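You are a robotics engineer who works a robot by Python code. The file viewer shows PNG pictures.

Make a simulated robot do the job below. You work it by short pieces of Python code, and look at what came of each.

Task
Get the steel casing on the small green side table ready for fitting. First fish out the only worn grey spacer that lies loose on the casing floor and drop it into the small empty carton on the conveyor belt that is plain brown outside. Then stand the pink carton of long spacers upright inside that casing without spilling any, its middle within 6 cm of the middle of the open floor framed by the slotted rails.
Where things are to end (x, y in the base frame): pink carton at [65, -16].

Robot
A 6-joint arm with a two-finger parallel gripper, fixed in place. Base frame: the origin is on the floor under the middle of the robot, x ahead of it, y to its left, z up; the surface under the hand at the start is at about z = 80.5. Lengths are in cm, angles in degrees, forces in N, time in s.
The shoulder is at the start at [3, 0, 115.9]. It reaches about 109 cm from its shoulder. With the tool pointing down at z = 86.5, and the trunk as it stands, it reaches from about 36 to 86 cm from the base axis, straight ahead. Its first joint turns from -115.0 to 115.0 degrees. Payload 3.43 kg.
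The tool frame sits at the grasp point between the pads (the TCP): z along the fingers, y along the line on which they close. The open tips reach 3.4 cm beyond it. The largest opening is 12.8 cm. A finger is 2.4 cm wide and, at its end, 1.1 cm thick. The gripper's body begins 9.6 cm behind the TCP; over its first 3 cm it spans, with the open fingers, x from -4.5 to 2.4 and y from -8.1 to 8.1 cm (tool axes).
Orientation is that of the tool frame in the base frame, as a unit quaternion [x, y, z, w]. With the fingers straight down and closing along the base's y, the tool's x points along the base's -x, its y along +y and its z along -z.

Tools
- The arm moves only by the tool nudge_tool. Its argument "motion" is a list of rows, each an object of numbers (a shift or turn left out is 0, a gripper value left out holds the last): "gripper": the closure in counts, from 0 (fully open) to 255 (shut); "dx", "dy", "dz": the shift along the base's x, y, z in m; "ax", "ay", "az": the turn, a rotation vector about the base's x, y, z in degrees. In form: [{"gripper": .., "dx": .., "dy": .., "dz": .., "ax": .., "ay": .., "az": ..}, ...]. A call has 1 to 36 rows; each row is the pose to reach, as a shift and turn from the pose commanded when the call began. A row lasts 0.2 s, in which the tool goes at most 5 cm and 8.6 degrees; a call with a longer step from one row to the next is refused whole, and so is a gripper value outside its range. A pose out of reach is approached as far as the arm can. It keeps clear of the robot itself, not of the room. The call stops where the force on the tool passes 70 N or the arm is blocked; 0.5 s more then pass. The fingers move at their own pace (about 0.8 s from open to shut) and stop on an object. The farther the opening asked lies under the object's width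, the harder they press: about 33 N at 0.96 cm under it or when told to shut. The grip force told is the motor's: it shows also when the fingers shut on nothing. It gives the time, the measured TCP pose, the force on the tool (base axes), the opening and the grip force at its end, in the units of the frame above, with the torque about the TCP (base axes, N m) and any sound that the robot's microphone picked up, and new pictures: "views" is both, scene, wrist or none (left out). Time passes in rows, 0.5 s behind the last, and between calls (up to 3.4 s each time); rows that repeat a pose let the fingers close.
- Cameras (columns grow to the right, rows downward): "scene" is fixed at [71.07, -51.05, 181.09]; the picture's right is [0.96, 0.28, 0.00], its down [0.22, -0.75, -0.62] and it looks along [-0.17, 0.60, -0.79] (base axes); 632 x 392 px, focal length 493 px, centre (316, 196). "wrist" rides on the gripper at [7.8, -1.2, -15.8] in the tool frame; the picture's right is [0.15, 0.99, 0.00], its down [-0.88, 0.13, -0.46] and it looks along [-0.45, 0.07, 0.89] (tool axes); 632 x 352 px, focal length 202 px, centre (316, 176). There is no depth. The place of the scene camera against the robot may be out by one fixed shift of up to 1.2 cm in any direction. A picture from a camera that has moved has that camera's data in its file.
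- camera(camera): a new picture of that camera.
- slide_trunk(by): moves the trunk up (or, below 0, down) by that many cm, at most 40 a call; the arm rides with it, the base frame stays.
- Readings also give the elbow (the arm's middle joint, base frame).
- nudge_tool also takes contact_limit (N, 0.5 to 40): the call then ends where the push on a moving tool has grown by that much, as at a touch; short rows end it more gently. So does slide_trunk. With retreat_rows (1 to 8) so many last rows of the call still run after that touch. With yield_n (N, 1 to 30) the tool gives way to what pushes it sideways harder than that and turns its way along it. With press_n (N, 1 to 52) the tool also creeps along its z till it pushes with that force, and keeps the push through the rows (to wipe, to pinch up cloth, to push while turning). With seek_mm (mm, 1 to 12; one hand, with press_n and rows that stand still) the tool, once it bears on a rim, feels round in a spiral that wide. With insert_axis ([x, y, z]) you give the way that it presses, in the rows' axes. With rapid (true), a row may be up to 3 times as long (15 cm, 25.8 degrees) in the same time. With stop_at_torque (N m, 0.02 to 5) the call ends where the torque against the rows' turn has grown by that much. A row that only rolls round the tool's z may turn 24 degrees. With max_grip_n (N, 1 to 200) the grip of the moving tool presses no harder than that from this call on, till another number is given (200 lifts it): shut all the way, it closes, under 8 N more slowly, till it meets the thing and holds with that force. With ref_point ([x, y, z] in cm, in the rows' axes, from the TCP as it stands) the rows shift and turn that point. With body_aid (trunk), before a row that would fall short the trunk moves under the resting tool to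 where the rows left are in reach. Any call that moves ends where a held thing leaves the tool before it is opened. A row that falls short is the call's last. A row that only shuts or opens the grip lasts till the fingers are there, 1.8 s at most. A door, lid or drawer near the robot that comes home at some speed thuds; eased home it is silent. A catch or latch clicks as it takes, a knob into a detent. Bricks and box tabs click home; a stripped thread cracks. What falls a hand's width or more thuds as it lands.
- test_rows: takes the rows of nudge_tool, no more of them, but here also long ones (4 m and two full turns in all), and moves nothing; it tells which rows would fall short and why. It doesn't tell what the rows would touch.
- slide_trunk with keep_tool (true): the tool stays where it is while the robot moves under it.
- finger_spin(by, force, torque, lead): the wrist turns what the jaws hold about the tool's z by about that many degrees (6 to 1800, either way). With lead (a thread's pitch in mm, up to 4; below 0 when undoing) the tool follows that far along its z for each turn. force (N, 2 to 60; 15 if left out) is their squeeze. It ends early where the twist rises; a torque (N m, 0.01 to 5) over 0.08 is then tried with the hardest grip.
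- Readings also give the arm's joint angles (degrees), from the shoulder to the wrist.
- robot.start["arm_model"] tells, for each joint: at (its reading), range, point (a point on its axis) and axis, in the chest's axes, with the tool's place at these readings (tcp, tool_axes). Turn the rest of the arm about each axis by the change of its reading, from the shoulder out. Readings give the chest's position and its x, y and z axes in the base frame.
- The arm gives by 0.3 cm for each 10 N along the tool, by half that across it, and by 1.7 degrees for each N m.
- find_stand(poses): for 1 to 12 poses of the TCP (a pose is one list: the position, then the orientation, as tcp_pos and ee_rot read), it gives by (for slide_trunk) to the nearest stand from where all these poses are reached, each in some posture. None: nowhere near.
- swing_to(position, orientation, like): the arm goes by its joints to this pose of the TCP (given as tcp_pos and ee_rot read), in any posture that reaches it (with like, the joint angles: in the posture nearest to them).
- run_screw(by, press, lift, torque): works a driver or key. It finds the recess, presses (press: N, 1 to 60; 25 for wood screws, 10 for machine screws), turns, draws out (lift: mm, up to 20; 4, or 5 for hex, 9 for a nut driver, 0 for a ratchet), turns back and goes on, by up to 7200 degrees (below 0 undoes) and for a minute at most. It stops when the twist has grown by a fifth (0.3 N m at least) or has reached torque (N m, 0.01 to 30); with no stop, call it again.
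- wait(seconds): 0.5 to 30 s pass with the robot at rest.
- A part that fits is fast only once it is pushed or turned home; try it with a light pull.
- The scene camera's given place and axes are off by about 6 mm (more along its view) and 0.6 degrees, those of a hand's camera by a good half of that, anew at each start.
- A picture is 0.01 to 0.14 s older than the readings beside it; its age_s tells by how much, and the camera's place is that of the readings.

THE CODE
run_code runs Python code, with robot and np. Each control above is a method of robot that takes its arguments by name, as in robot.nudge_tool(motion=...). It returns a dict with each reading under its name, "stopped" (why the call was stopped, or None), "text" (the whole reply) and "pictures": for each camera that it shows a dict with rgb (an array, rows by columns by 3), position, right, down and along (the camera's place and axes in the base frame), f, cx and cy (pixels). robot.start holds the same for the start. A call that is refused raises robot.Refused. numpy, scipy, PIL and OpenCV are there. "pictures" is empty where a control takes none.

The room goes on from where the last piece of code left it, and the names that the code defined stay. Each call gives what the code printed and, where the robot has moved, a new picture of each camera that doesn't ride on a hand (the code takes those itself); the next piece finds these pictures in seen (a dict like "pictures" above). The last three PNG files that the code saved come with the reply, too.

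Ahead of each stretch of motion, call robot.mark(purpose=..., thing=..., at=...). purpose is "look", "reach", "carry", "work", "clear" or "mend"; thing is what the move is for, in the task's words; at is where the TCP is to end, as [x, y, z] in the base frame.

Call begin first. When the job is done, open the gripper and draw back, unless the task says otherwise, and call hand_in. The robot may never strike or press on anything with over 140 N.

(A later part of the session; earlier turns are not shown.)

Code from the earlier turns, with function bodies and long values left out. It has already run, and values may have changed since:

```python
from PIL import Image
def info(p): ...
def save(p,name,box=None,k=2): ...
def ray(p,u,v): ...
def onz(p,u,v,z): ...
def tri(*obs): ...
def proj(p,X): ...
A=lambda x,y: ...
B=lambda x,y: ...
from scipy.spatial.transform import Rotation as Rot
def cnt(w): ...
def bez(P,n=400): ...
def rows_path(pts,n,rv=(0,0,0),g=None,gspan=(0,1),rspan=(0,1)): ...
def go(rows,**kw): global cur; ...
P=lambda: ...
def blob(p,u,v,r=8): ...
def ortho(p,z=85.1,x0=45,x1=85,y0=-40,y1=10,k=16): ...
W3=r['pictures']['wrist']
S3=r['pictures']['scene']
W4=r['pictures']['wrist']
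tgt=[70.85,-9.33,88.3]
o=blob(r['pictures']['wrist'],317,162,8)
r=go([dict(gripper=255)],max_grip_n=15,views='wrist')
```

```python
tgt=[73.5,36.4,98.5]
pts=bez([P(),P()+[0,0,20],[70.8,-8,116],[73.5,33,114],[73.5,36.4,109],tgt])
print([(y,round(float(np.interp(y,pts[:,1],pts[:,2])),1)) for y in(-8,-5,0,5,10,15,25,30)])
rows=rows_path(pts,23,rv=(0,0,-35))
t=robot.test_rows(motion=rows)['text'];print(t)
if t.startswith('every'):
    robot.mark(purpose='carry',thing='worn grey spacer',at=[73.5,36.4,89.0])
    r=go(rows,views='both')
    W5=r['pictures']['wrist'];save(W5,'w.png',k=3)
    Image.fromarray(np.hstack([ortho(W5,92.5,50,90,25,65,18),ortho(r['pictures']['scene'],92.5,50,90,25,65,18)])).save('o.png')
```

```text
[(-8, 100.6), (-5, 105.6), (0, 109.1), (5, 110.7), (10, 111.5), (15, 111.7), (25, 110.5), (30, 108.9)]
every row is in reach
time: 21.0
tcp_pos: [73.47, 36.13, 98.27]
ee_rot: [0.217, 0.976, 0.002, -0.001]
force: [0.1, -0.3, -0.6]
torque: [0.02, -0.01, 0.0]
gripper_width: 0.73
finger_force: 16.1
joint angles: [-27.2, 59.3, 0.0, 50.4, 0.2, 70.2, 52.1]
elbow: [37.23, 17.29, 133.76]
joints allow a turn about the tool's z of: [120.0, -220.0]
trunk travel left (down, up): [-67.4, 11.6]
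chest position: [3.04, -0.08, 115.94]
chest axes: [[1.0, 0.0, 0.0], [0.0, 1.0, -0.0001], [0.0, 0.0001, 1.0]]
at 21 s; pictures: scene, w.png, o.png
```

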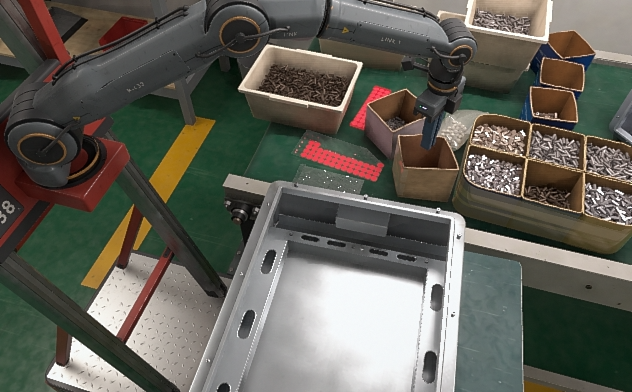

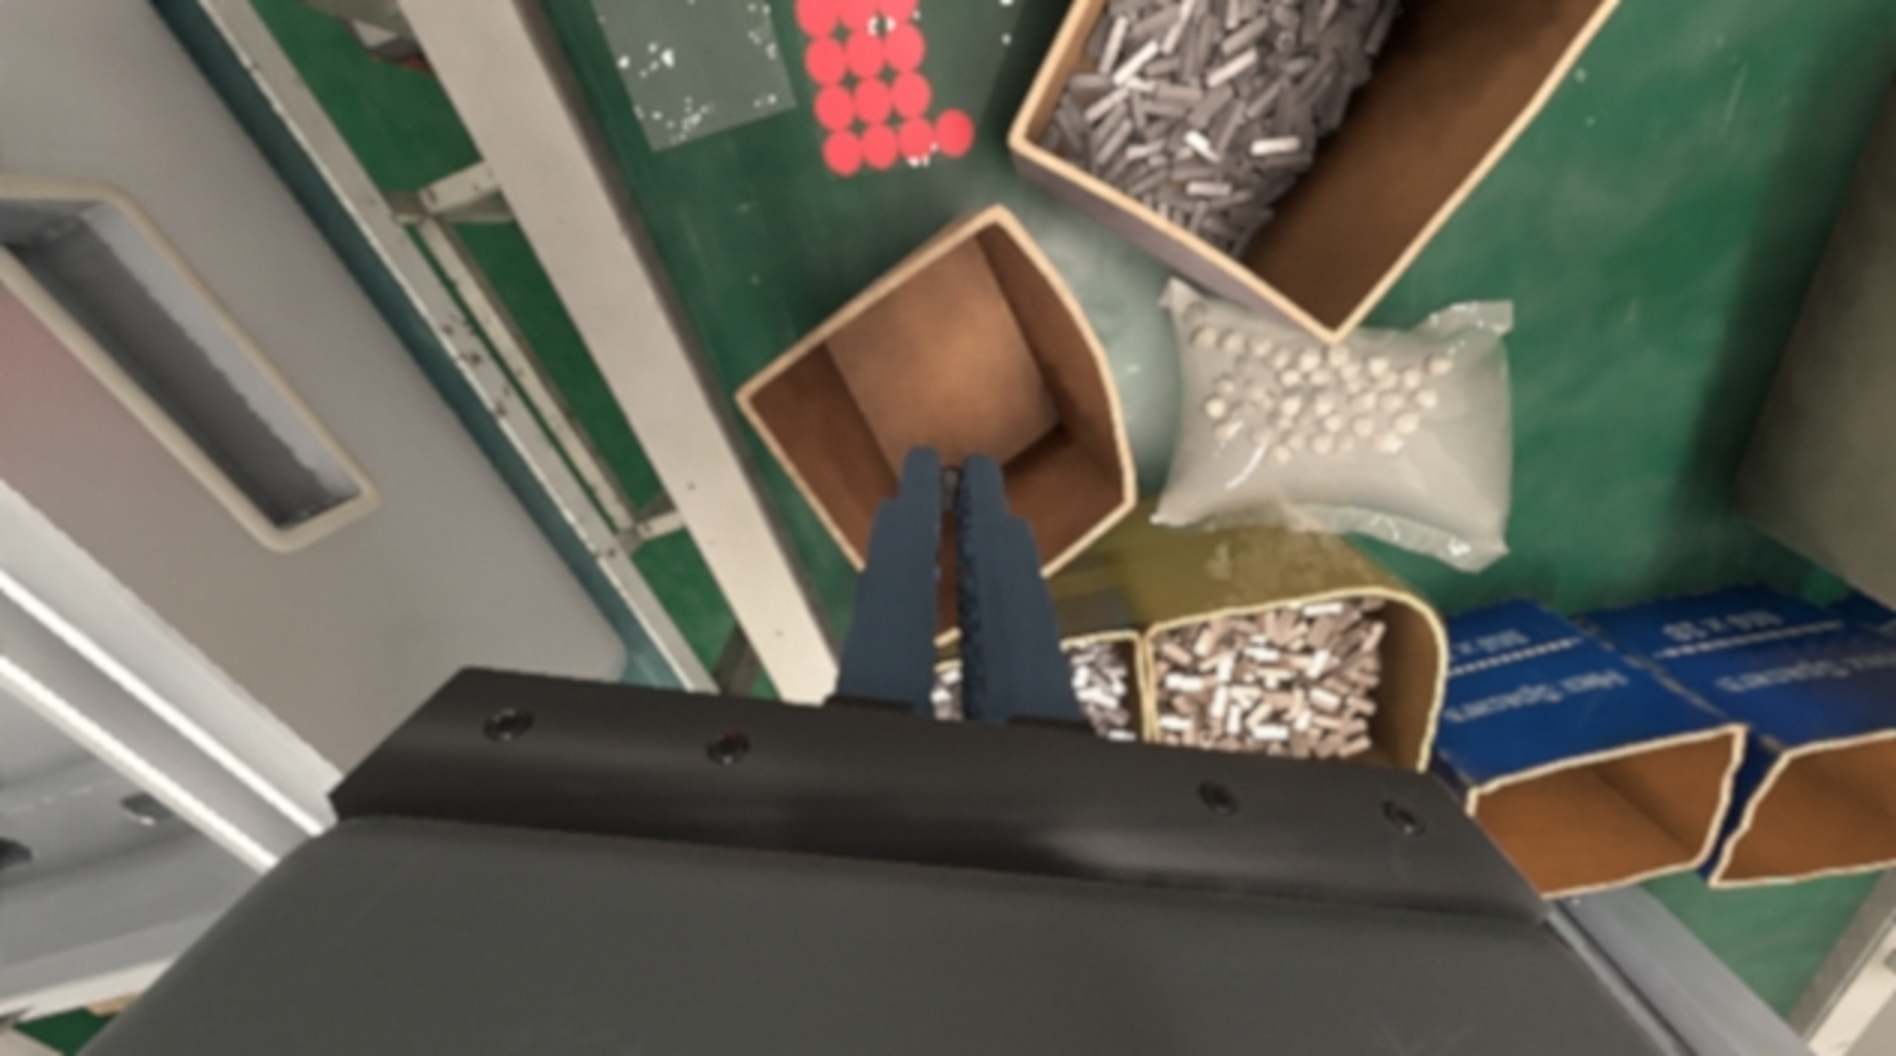

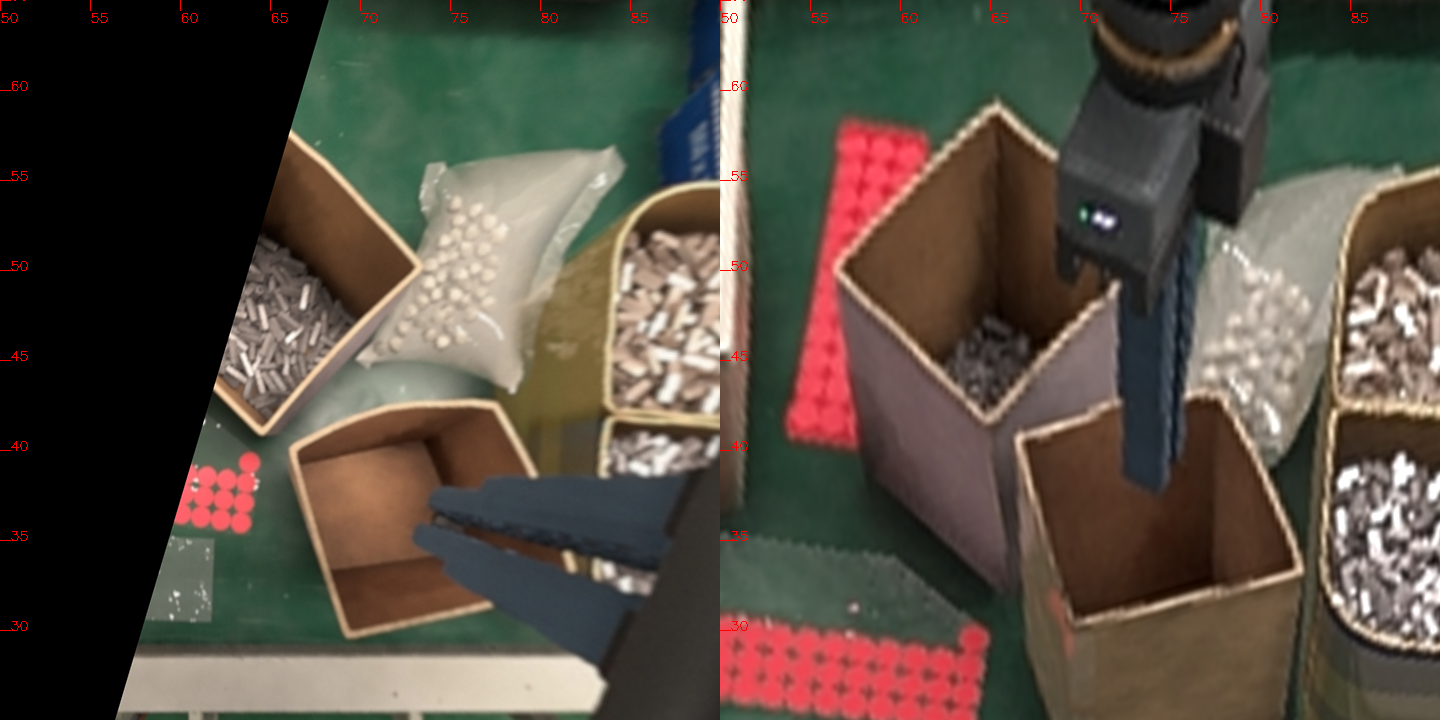

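```python
tgt=[73.4,36.3,88.0]
robot.mark(purpose='carry',thing='worn grey spacer',at=tgt)
r=go(rows_path(bez([P(),tgt]),7))
if not r['stopped']:
    robot.mark(purpose='clear',thing='worn grey spacer',at=tgt)
    r=go([dict(gripper=round(cnt(3.0)))],views='wrist')
    W6=r['pictures']['wrist'];save(W6,'w.png',k=3)
```

```text
time: 22.7
tcp_pos: [73.35, 36.47, 88.17]
ee_rot: [0.217, 0.976, 0.001, -0.002]
force: [0.0, -0.6, -0.7]
torque: [-0.01, 0.02, 0.0]
gripper_width: 0.73
finger_force: 15.7
joint angles: [-27.4, 66.1, 0.0, 51.8, 0.2, 62.1, 52.2]
elbow: [38.46, 18.54, 129.02]
joints allow a turn about the tool's z of: [120.0, -220.0]
trunk travel left (down, up): [-67.4, 11.6]
chest position: [3.04, -0.08, 115.94]
chest axes: [[1.0, 0.0, 0.0], [0.0, 1.0, -0.0001], [0.0, 0.0001, 1.0]]
time: 23.7
tcp_pos: [73.35, 36.49, 88.14]
ee_rot: [0.217, 0.976, 0.001, -0.002]
force: [0.4, -0.5, -0.1]
mean force: [0.0, 0.14, 0.05]
torque: [-0.02, -0.01, 0.03]
gripper_width: 3.02
finger_force: 0.1
joint angles: [-27.4, 66.1, 0.0, 51.8, 0.2, 62.1, 52.2]
elbow: [38.46, 18.54, 129.02]
joints allow a turn about the tool's z of: [120.0, -220.0]
trunk travel left (down, up): [-67.4, 11.6]
chest position: [3.05, -0.08, 115.94]
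chest axes: [[1.0, 0.0, 0.0], [0.0, 1.0, -0.0001], [0.0, 0.0001, 1.0]]
at 24 s; pictures: scene, w.png
```

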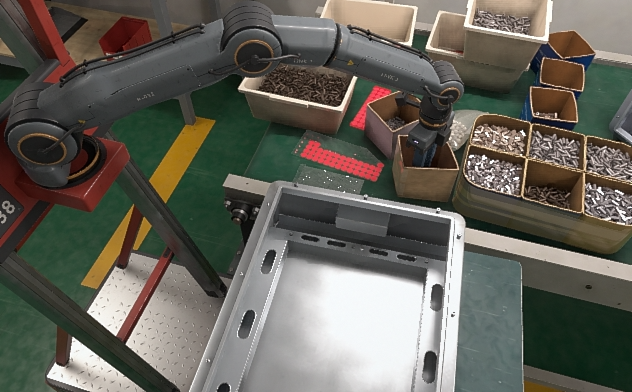

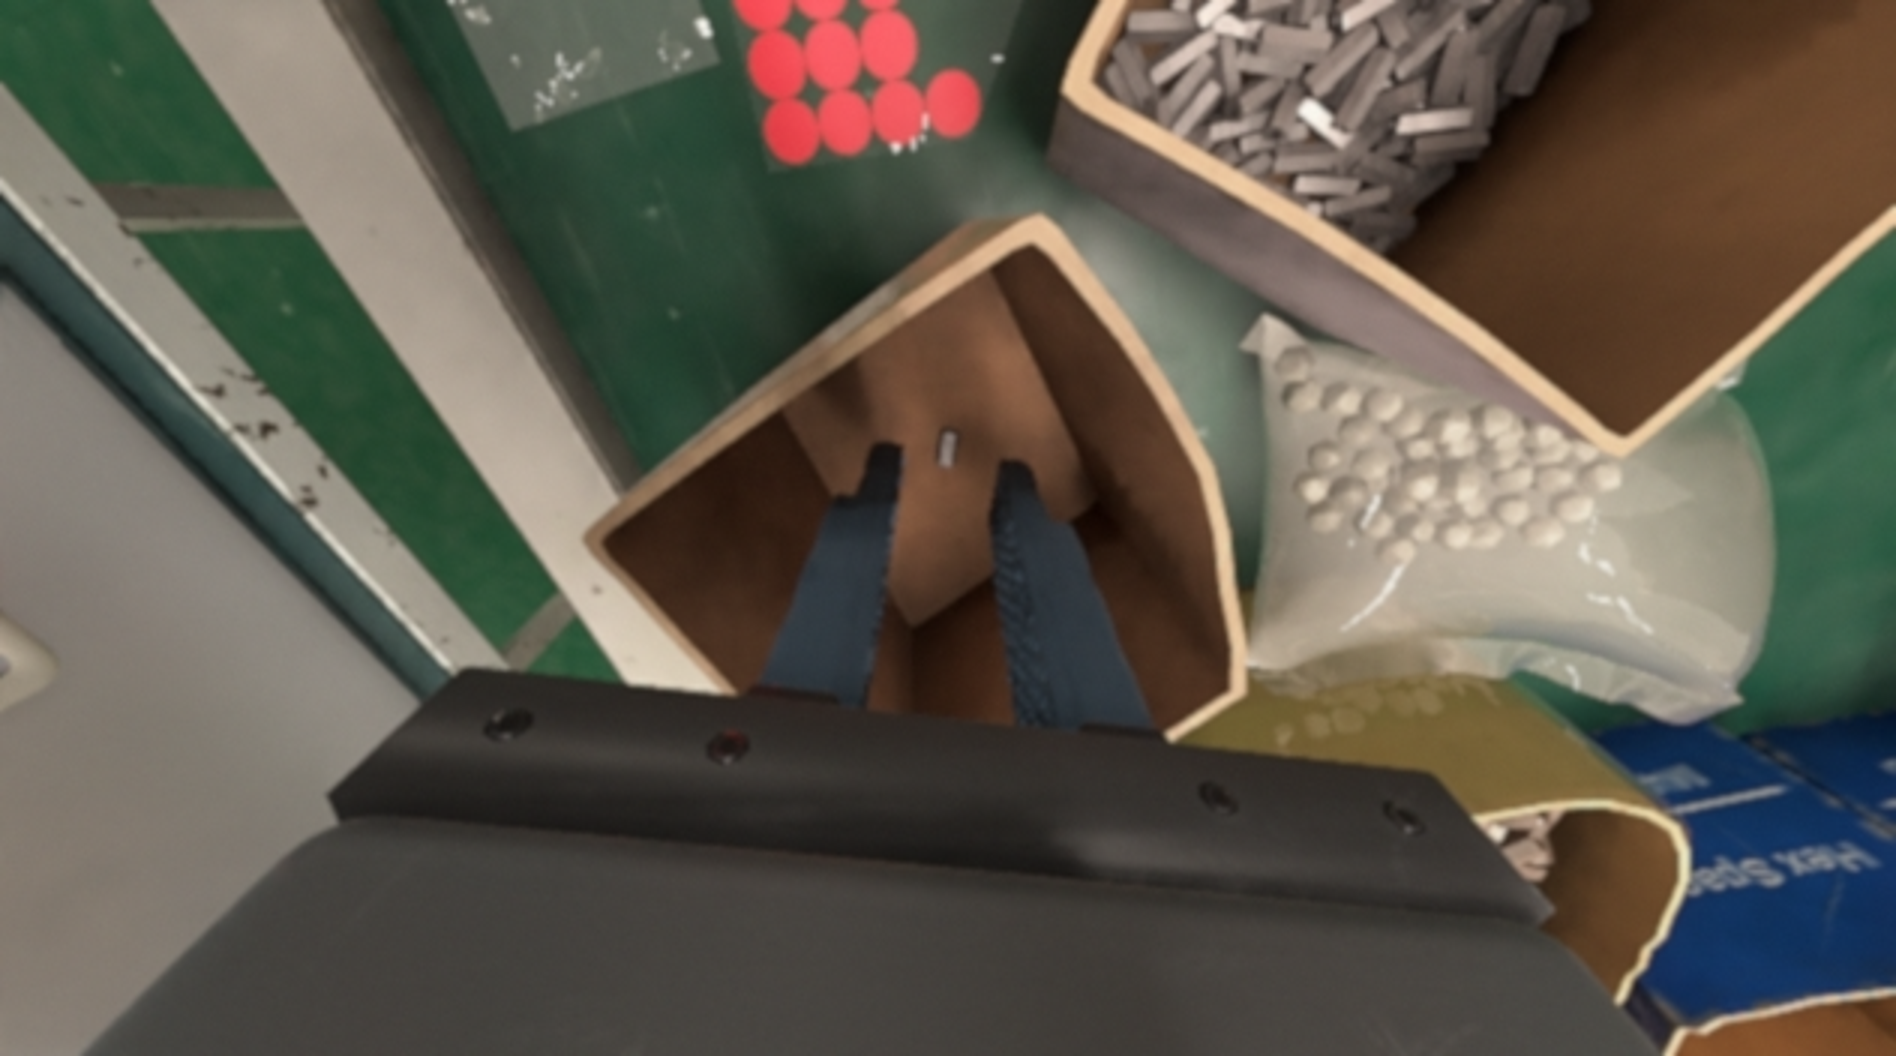

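```python
for a,b in [((1272,146),(1435,122)),((1203,147),(1323,122)),((1208,188),(1325,186)),((1018,143),(1075,88)),((1335,332),(1622,445))]:
    print(tri((W5,a[0]/3,a[1]/3),(W6,b[0]/3,b[1]/3)))
tgt=[60.4,45.3,98.5]
p0=P()
pts=np.vstack([bez([p0,p0+[0,0,8]],100)[:-1],bez([p0+[0,0,8],p0+[0,0,15],[60.4,45.3,104],tgt])])
rows=rows_path(pts,14,rv=(0,0,-21),rspan=(0.35,1),g=(round(cnt(3.0)),round(cnt(4.0))),gspan=(0.45,0.6))
robot.mark(purpose='reach',thing='pink carton of long spacers',at=[60.4,45.3,89.5])
r=go(rows,views='both')
W7=r['pictures']['wrist'];S7=r['pictures']['scene'];save(W7,'w.png',k=3)
Image.fromarray(np.hstack([ortho(W7,92.5,45,80,30,65,22),ortho(S7,92.5,45,80,30,65,22)])).save('o.png')
```

```text
(array([67.27, 52.76, 83.15]), [0.02, 0.02])
(array([66.44, 50.39, 81.83]), [0.06, 0.06])
(array([68.19, 50.48, 81.72]), [0.02, 0.02])
(array([64.56, 41.07, 92.55]), [0.07, 0.07])
(array([73.01, 50.03, 92.77]), [0.05, 0.05])
time: 27.0
tcp_pos: [60.29, 45.23, 98.54]
ee_rot: [0.391, 0.921, 0.0, 0.001]
force: [0.2, 0.3, 1.1]
torque: [0.0, 0.01, -0.02]
gripper_width: 4.12
finger_force: 0.0
joint angles: [-38.3, 48.7, 0.0, 70.4, -0.1, 60.9, 84.3]
elbow: [30.01, 21.19, 140.53]
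joints allow a turn about the tool's z of: [80.0, -250.0]
trunk travel left (down, up): [-67.4, 11.6]
chest position: [3.04, -0.08, 115.94]
chest axes: [[1.0, 0.0, 0.0], [0.0, 1.0, -0.0001], [0.0, 0.0001, 1.0]]
at 27 s; pictures: scene, w.png, o.png
```

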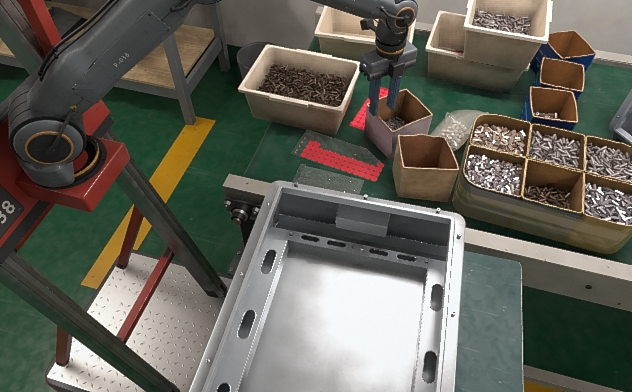

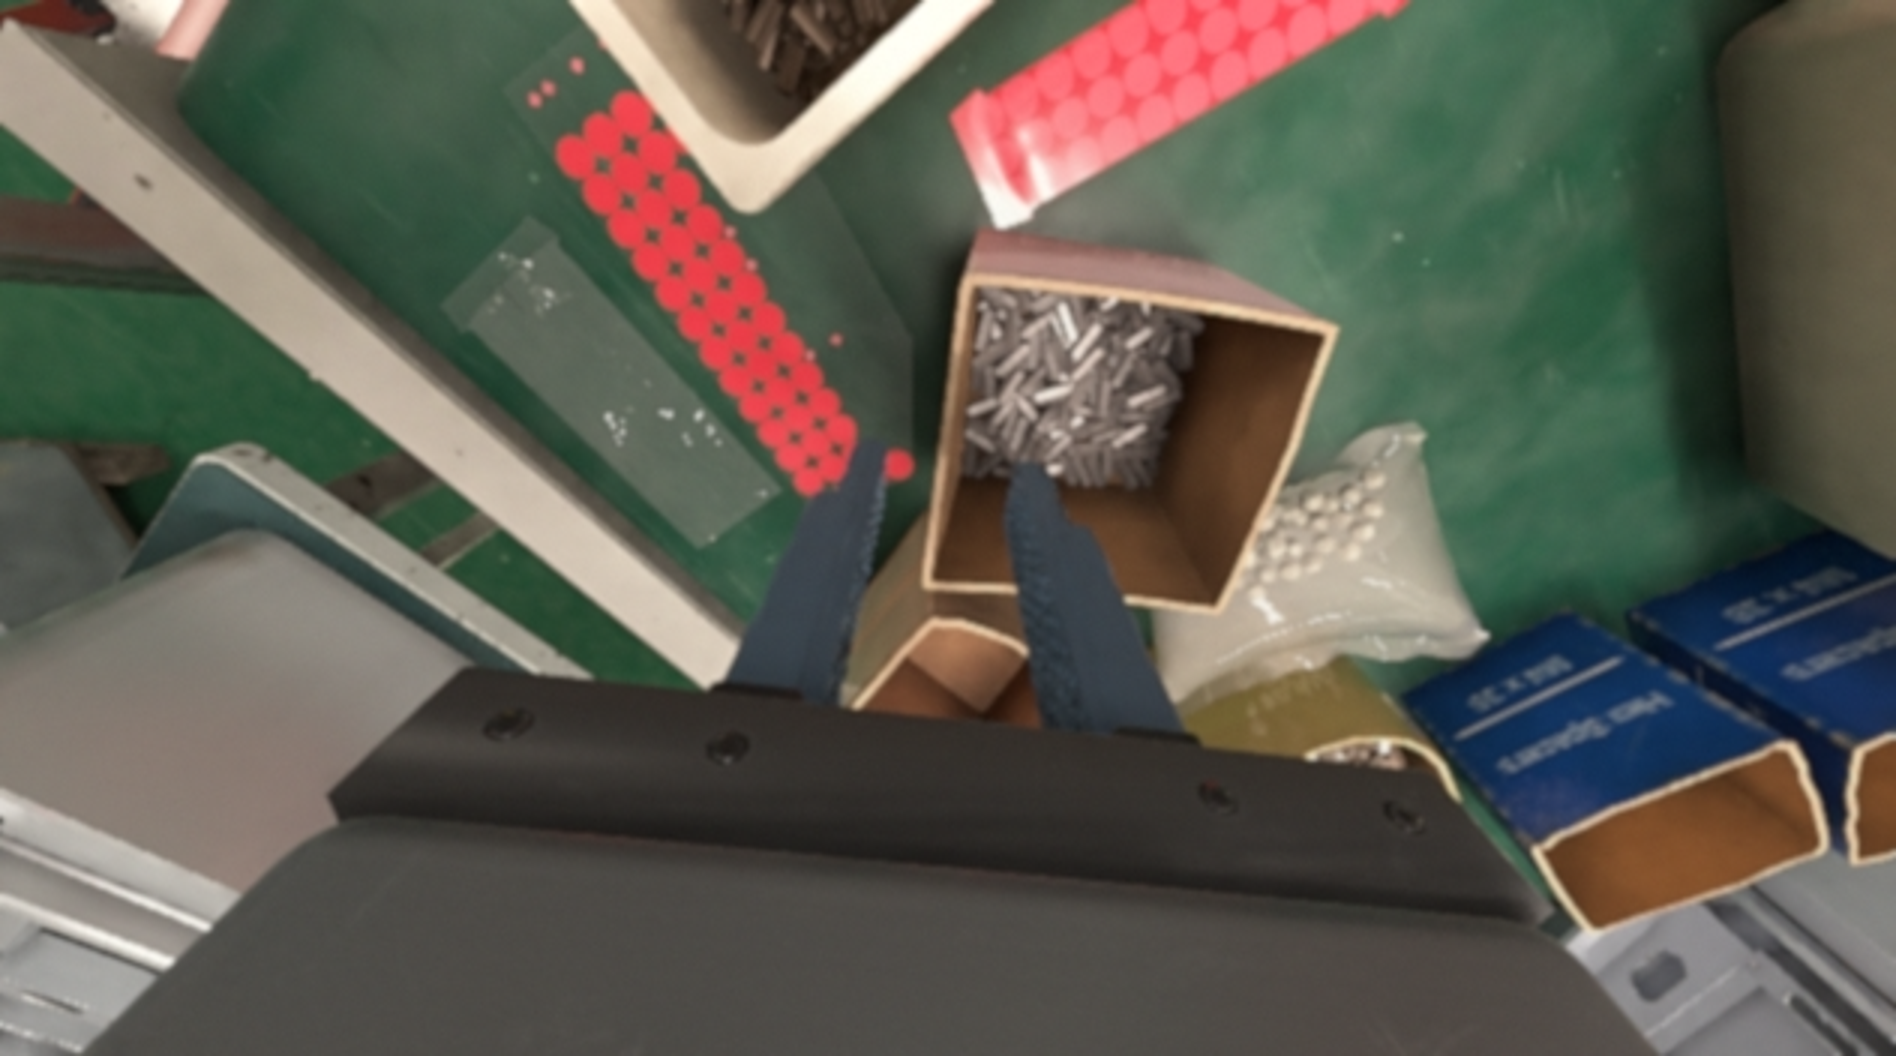

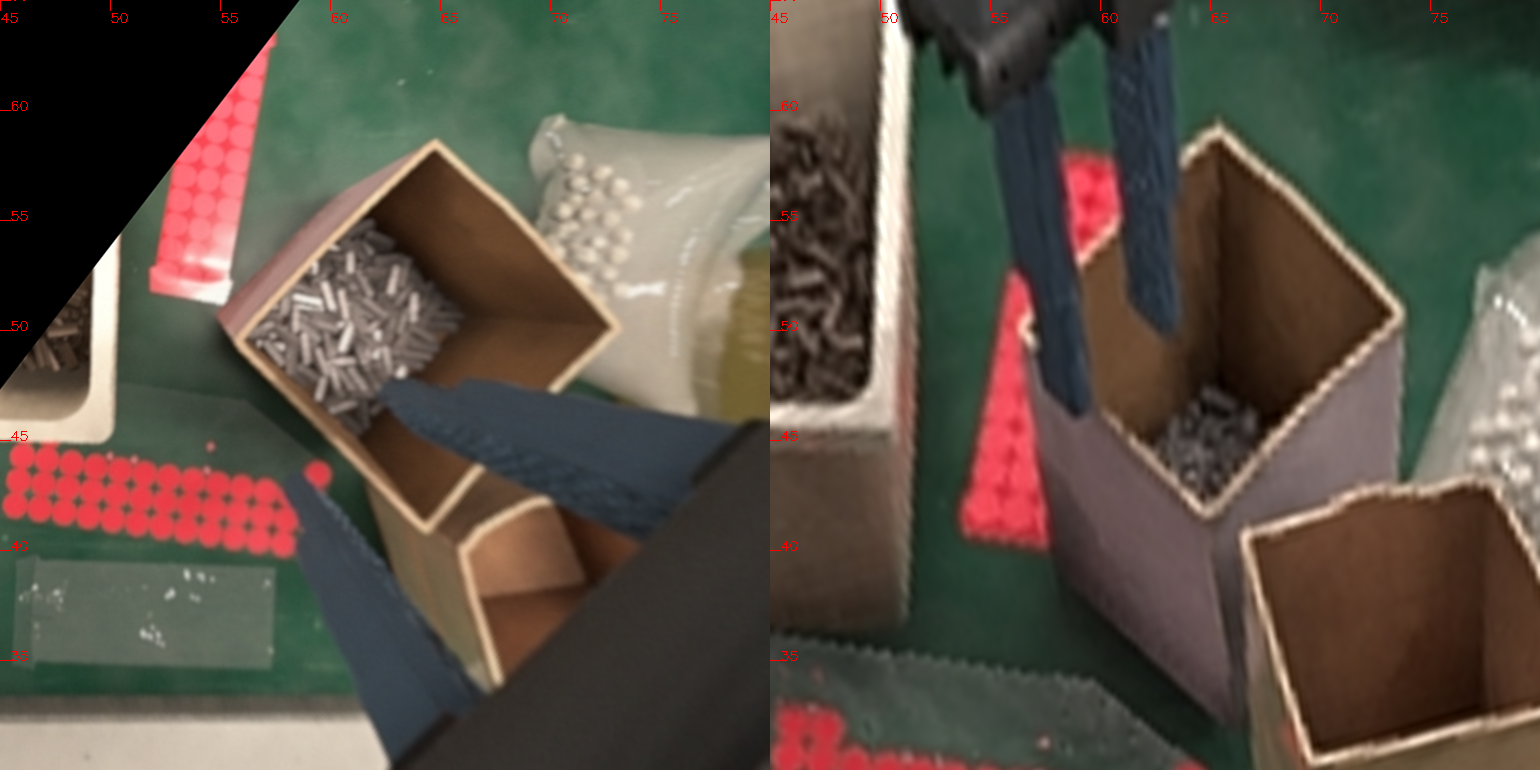

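```python
print(onz(W7,980/3,232/3,80.5),onz(W7,1210/3,268/3,80.5),onz(W6,1048/3,160/3,80.5),onz(W7,960/3,275/3,92.5),onz(W7,1338/3,325/3,92.5),onz(W6,1062/3,92/3,92.5))
tgt=[60.35,45.35,89.2]
robot.mark(purpose='reach',thing='pink carton of long spacers',at=tgt)
r=go(rows_path(bez([P(),tgt]),8),views='wrist')
W8=r['pictures']['wrist'];save(W8,'w.png',k=3)
```

```text
[55.40924138 50.96208382 80.5       ] [63.92185361 59.31903978 80.5       ] [64.94202742 42.36697144 80.5       ] [55.50719095 49.38015735 92.5       ] [64.68638512 58.71490764 92.5       ] [64.48779241 40.84916421 92.5       ]
time: 28.9
tcp_pos: [60.4, 45.3, 88.99]
ee_rot: [0.391, 0.921, -0.001, 0.0]
force: [-0.4, 0.6, 0.2]
torque: [-0.01, -0.02, 0.0]
gripper_width: 4.12
finger_force: 0.1
joint angles: [-38.3, 55.9, 0.0, 71.0, -0.1, 53.2, 84.2]
elbow: [32.19, 23.19, 136.03]
joints allow a turn about the tool's z of: [80.0, -250.0]
trunk travel left (down, up): [-67.4, 11.6]
chest position: [3.05, -0.07, 115.94]
chest axes: [[1.0, 0.0, -0.0001], [0.0, 1.0, -0.0001], [0.0001, 0.0001, 1.0]]
at 29 s; pictures: scene, w.png
```

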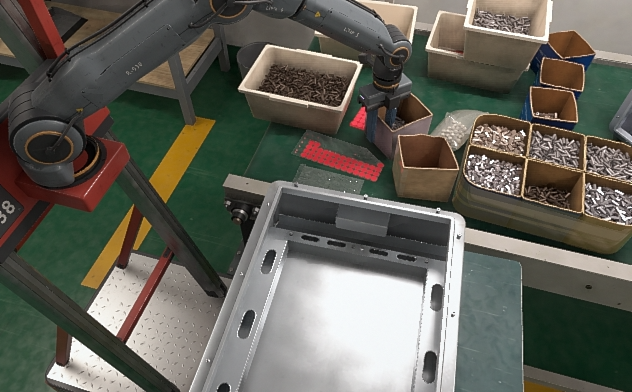

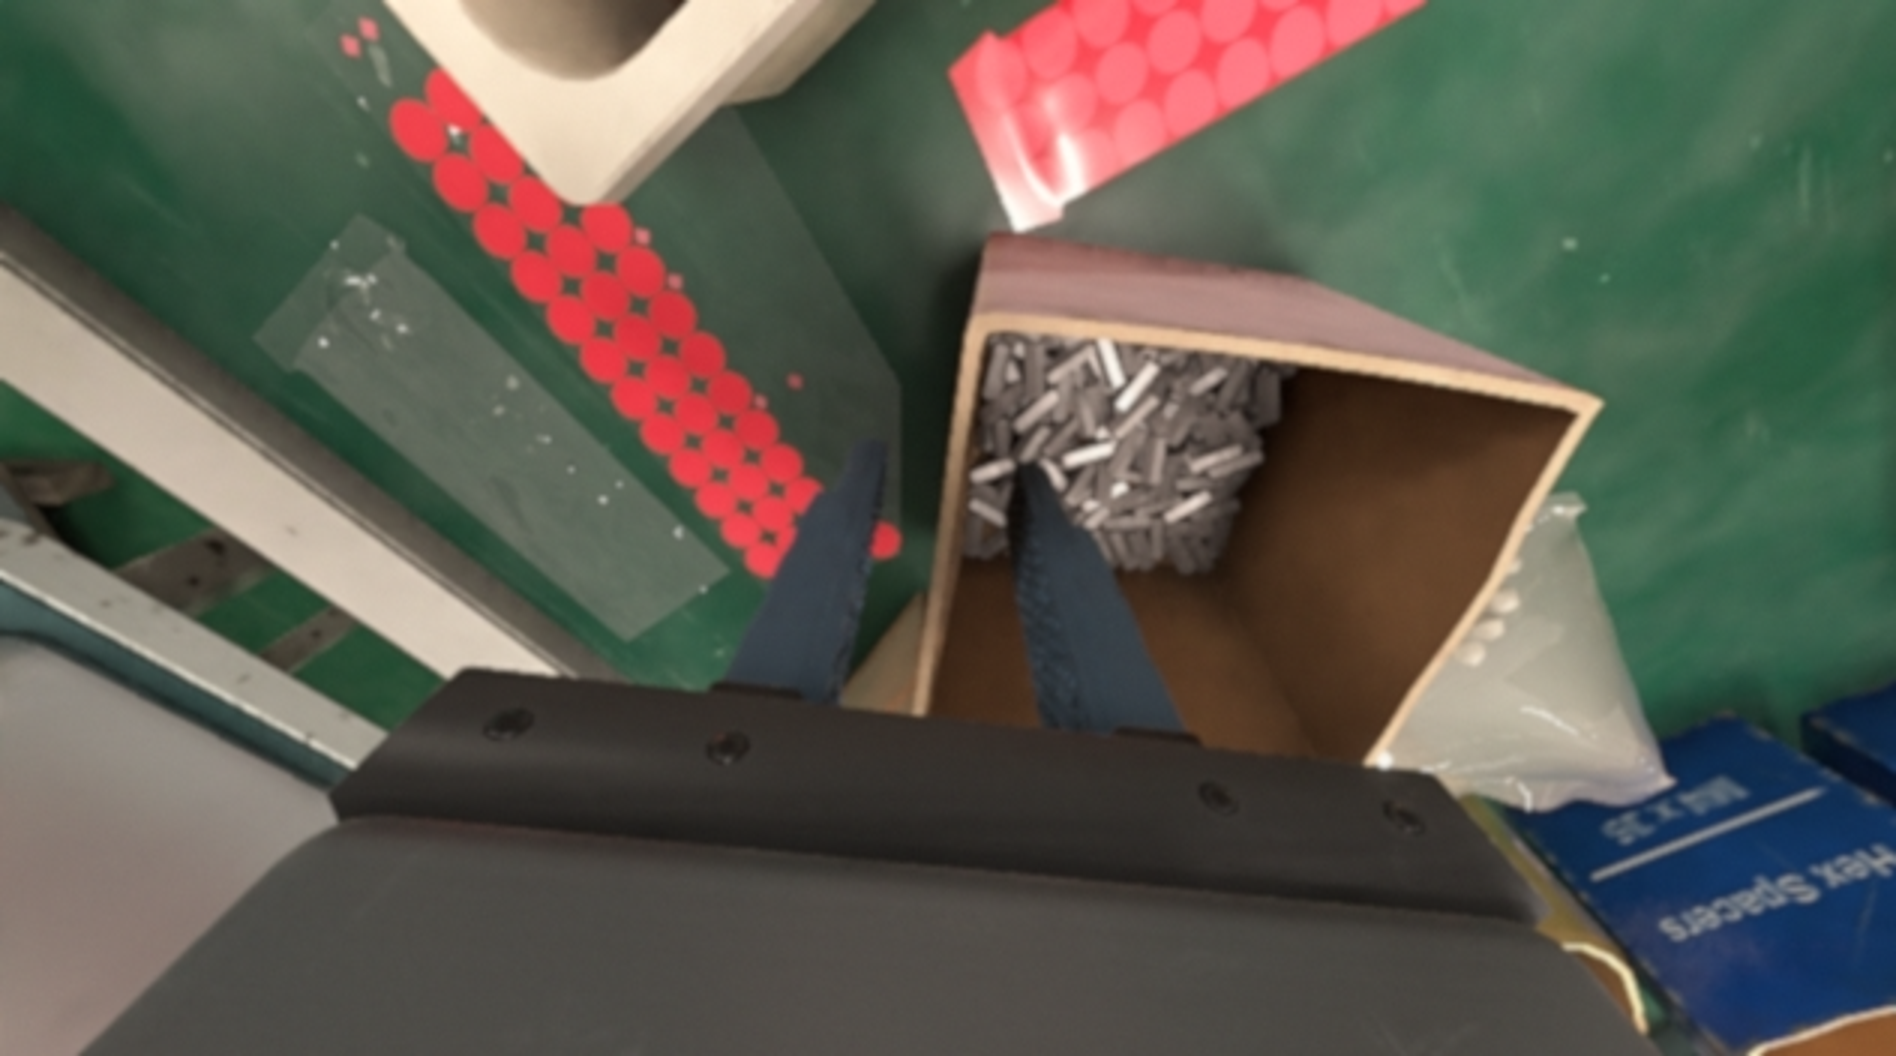

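```python
r=go([dict(gripper=255)],max_grip_n=200,views='wrist')
W9=r['pictures']['wrist'];save(W9,'a.png',k=2)
if 0.05<r['gripper_width']<1.0:
    robot.mark(purpose='carry',thing='pink carton of long spacers',at=[58.7,-16.2,93.4])
    r=go(rows_path(bez([P(),P()+[0,0,5]]),7),views='wrist')
    W10=r['pictures']['wrist'];save(W10,'b.png',k=2)
```

```text
time: 29.8
tcp_pos: [60.68, 45.66, 89.58]
ee_rot: [0.382, 0.924, 0.024, 0.012]
force: [-1.8, 4.7, 7.5]
mean force: [0.07, 2.49, 3.64]
torque: [1.12, -1.23, 0.54]
gripper_width: 0.41
finger_force: 32.9
joint angles: [-38.3, 54.2, 0.0, 73.6, 0.2, 49.3, 83.2]
elbow: [31.52, 22.63, 137.1]
joints allow a turn about the tool's z of: [80.0, -250.0]
trunk travel left (down, up): [-67.4, 11.6]
chest position: [3.0, -0.08, 115.94]
chest axes: [[1.0, 0.0006, 0.0003], [-0.0006, 1.0, -0.0001], [-0.0003, 0.0001, 1.0]]
time: 31.9
tcp_pos: [60.51, 45.2, 94.04]
ee_rot: [0.39, 0.921, -0.002, -0.002]
force: [0.9, 0.4, -6.9]
torque: [-0.34, 0.15, -0.01]
gripper_width: 0.35
finger_force: 32.8
joint angles: [-38.2, 52.0, 0.0, 70.8, -0.1, 57.3, 84.2]
elbow: [31.08, 22.22, 138.63]
joints allow a turn about the tool's z of: [80.0, -250.0]
trunk travel left (down, up): [-67.4, 11.6]
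chest position: [3.06, -0.06, 115.94]
chest axes: [[1.0, 0.0001, -0.0001], [-0.0001, 1.0, -0.0003], [0.0001, 0.0003, 1.0]]
at 32 s; pictures: scene, a.png, b.png
```

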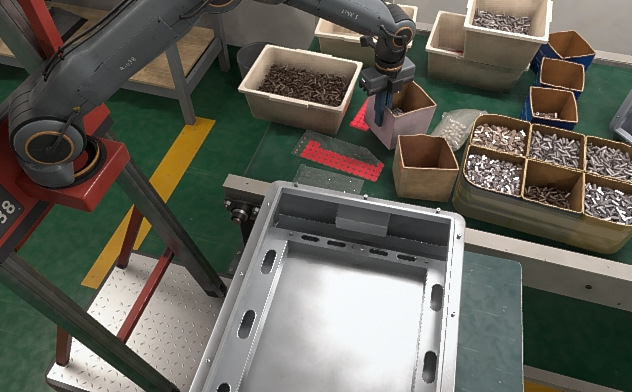

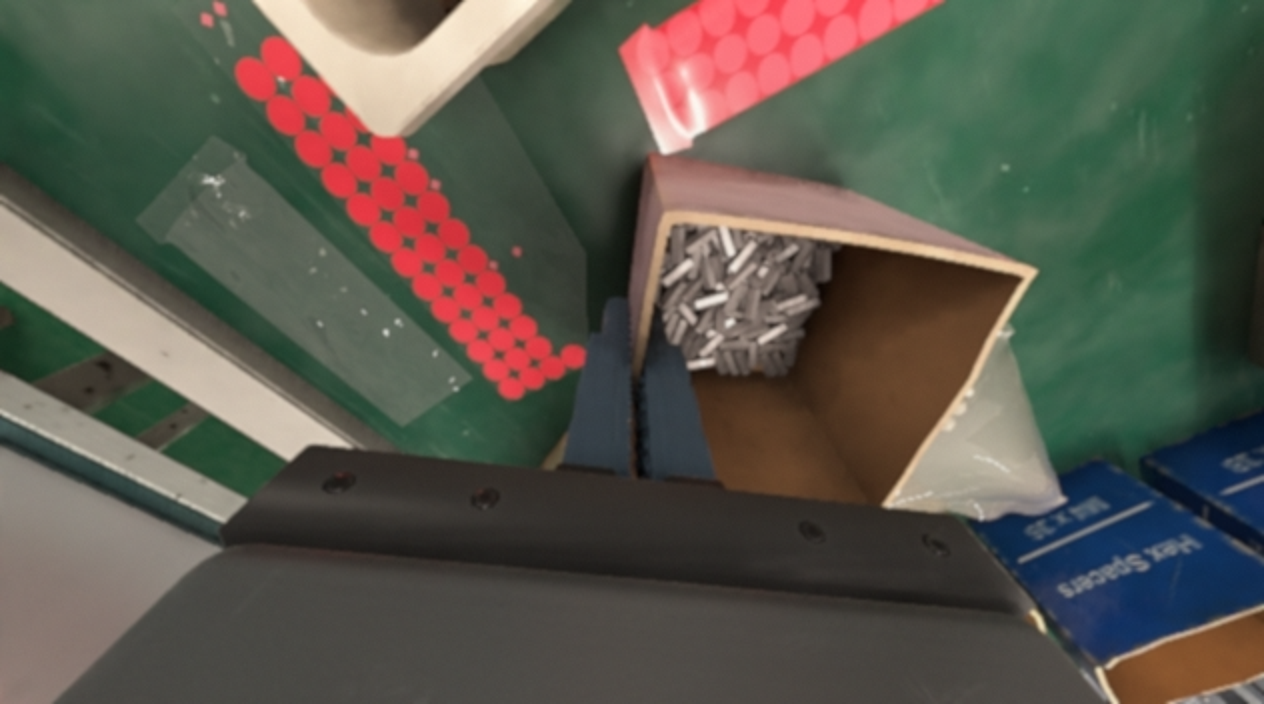

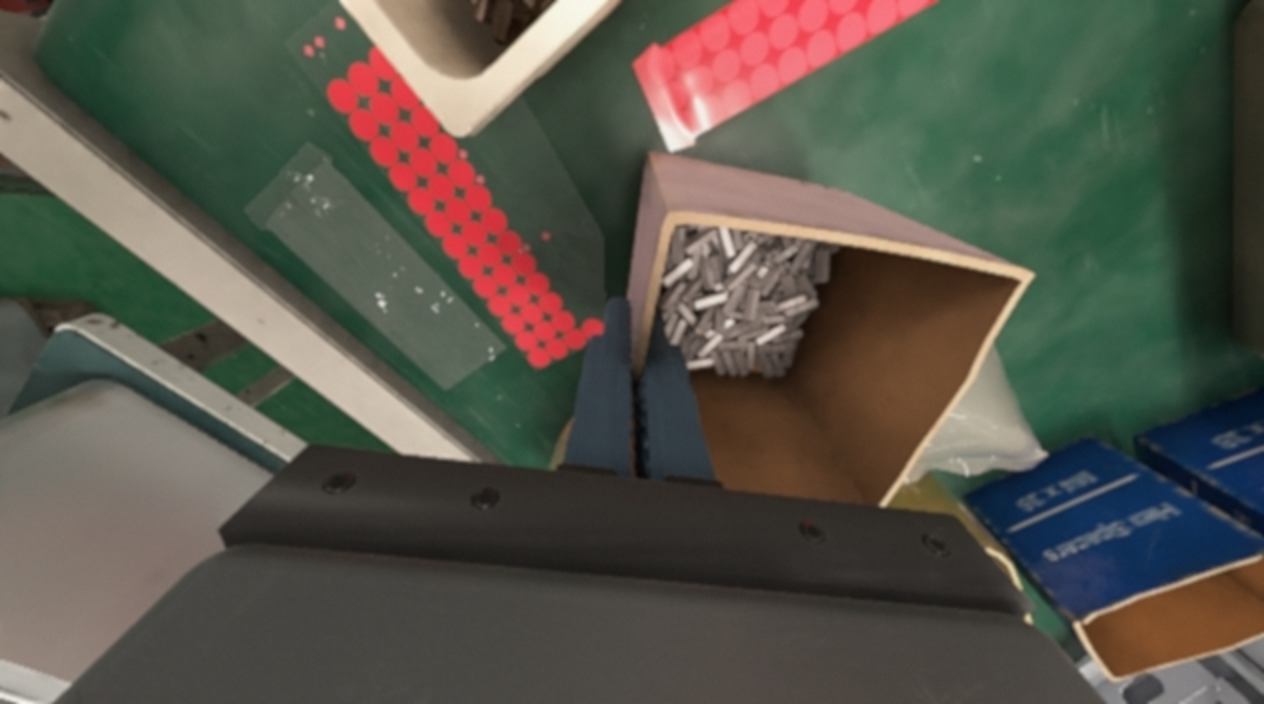

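```python
from scipy.optimize import least_squares
pairs=[((972,312),92.5,(668,211)),((1603,402),92.5,(1034,275)),((990,232),80.5,(651,152)),((1110,362),82.5,(727,242)),((1138,387),82.5,(742,258)),((1088,456),82.5,(711,300)),((1188,507),83,(778,334)),((1213,459),83,(793,304)),((1037,410),82.5,(678,269)),((1208,381),83,(788,254))]
X=np.array([onz(W8,a[0]/3,a[1]/3,z) for a,z,b in pairs]);U=np.array([b for a,z,b in pairs])/2
C0=np.array([64.5,50.3,86.5])
def res(q): return np.concatenate([proj(W10,Rot.from_rotvec(q[:3]).apply(x-C0)+C0+q[3:])-u for x,u in zip(X,U)])
sol=least_squares(res,[0,0,0,0,0,5]);q=sol.x
print(np.degrees(q[:3]),q[3:],np.abs(sol.fun).max())
save(seen['scene'],'a.png',(350,55,480,210),7)
```

```text
[-3.62914258  4.30633109 -2.15531949] [-0.05697385 -0.30910805  4.30353471] 2.150764093333578
at 32 s; pictures: a.png
```

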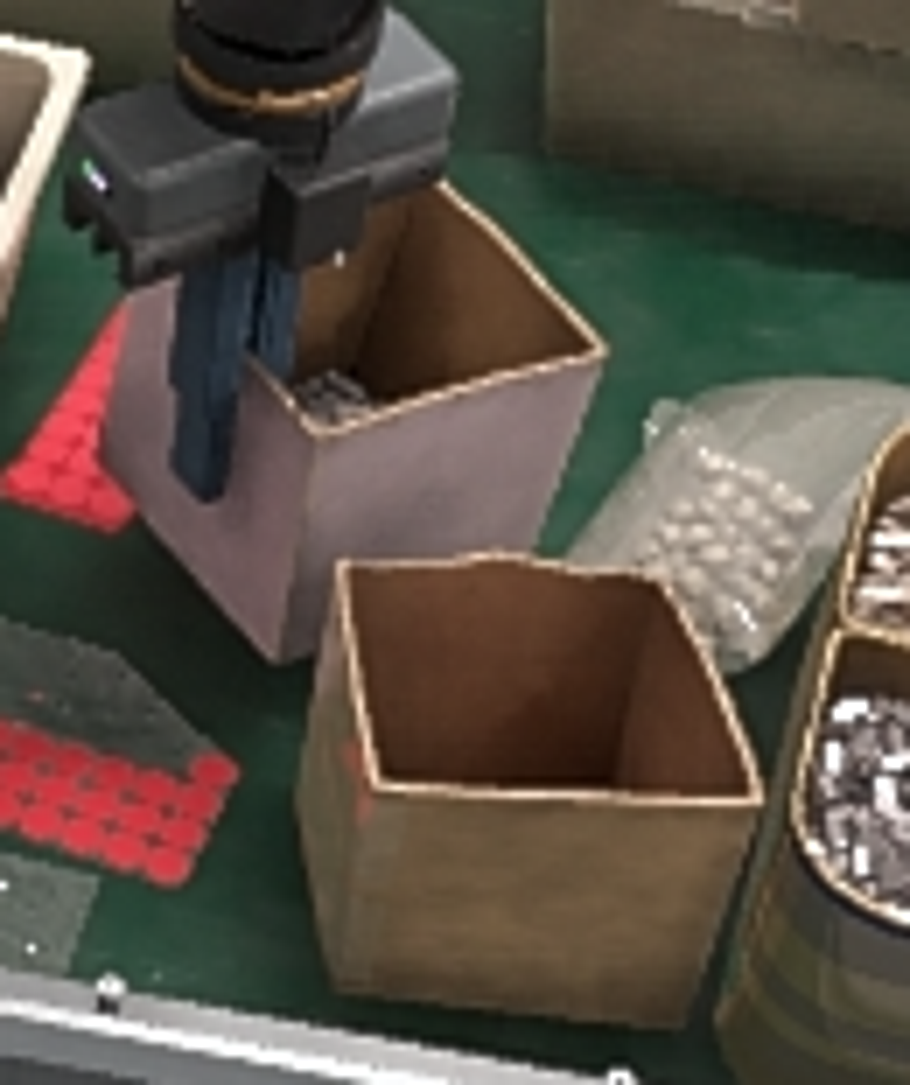

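```python
Rc=Rot.from_rotvec(q[:3]);now=lambda x:Rc.apply(np.array(x)-C0)+C0+q[3:]
Rt=Rot.from_euler('z',-41.5,degrees=True)*Rc.inv();rv=Rt.as_rotvec(degrees=True)
p0=P();off=Rt.apply(now([64.4,50.6,80.5])-p0)
place=np.array([65,-16,84.9])-off;print(rv,off,place)
tgt=place+[0,0,2.0]
a=p0+[0,0,7];b=tgt+[0,0,6]
pts=np.vstack([bez([p0,a],50)[:-1],bez([a,a+[0,0,14],[60,30,122],[59,-12,124],b+[0,0,16],b])[:-1],bez([b,tgt],50)])
rows=rows_path(pts,34,rv=rv,rspan=(0.2,0.8))
cor=np.array([now(c)-p0 for c in [(55.4,51,80.5),(63.9,59.3,80.5),(64.9,42.4,80.5),(73.4,50.7,80.5)]])
for w in rows[3::2]:
    c=Rot.from_rotvec([w['ax'],w['ay'],w['az']],degrees=True).apply(cor)+p0+100*np.array([w['dx'],w['dy'],w['dz']])
    print(c.min(0).round(1),c.max(0).round(1))
print(robot.test_rows(motion=rows)['text'])
```

```text
[  1.90511845  -5.41821395 -39.31076202] [ 6.49106606  1.50116929 -8.62497405] [ 58.50893394 -17.50116929  93.52497405]
[54.9 41.7 87.8] [72.9 58.6 89.1]
[54.9 41.7 92. ] [72.9 58.6 93.3]
[54.9 40.3 97.2] [72.9 57.2 98.5]
[ 55.1  35.8 102. ] [ 72.9  52.7 103.2]
[ 55.4  29.2 105.6] [ 73.1  46.1 106.7]
[ 55.8  21.5 108.1] [ 73.2  38.1 109. ]
[ 56.3  13.1 109.7] [ 73.2  29.4 110.4]
[ 56.9   4.6 110.4] [ 73.1  20.3 110.9]
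[ 57.5  -3.8 110.2] [ 72.9  11.3 110.6]
[ 58.  -11.7 108.7] [ 72.5   2.7 109. ]
[ 58.3 -18.1 105.4] [ 72.1  -4.3 105.5]
[ 58.5 -21.6 100.1] [ 71.9  -8.2 100.1]
[ 58.5 -22.4  94.7] [71.8 -9.1 94.7]
[ 58.5 -22.5  90.5] [71.8 -9.2 90.5]
[ 58.5 -22.5  87.8] [71.8 -9.2 87.8]
[ 58.5 -22.5  86.9] [71.8 -9.2 86.9]
every row is in reach
at 32 s; pictures: scene
```

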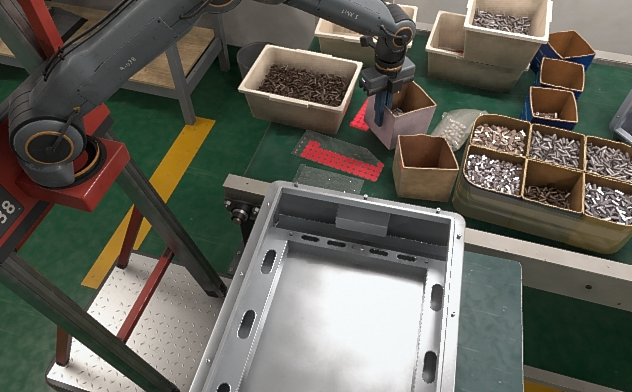

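```python
robot.mark(purpose='carry',thing='pink carton of long spacers',at=place.round(1).tolist())
r=go(rows,views='both')
W11=r['pictures']['wrist'];save(W11,'w.png',k=2);save(r['pictures']['scene'],'s.png',(190,180,480,392),5)
```

```text
time: 39.1
tcp_pos: [58.47, -17.38, 95.47]
ee_rot: [0.678, 0.734, 0.033, 0.033]
force: [0.2, 0.1, -6.5]
torque: [-0.14, 0.43, -0.01]
gripper_width: 0.35
finger_force: 32.9
joint angles: [18.3, 31.3, 0.0, 108.0, 3.3, 35.6, 64.6]
elbow: [27.11, -7.87, 149.65]
joints allow a turn about the tool's z of: [100.0, -230.0]
trunk travel left (down, up): [-67.4, 11.6]
chest position: [3.06, -0.1, 115.93]
chest axes: [[1.0, 0.0, -0.0002], [0.0, 1.0, 0.0001], [0.0002, -0.0001, 1.0]]
at 39 s; pictures: scene, w.png, s.png
```

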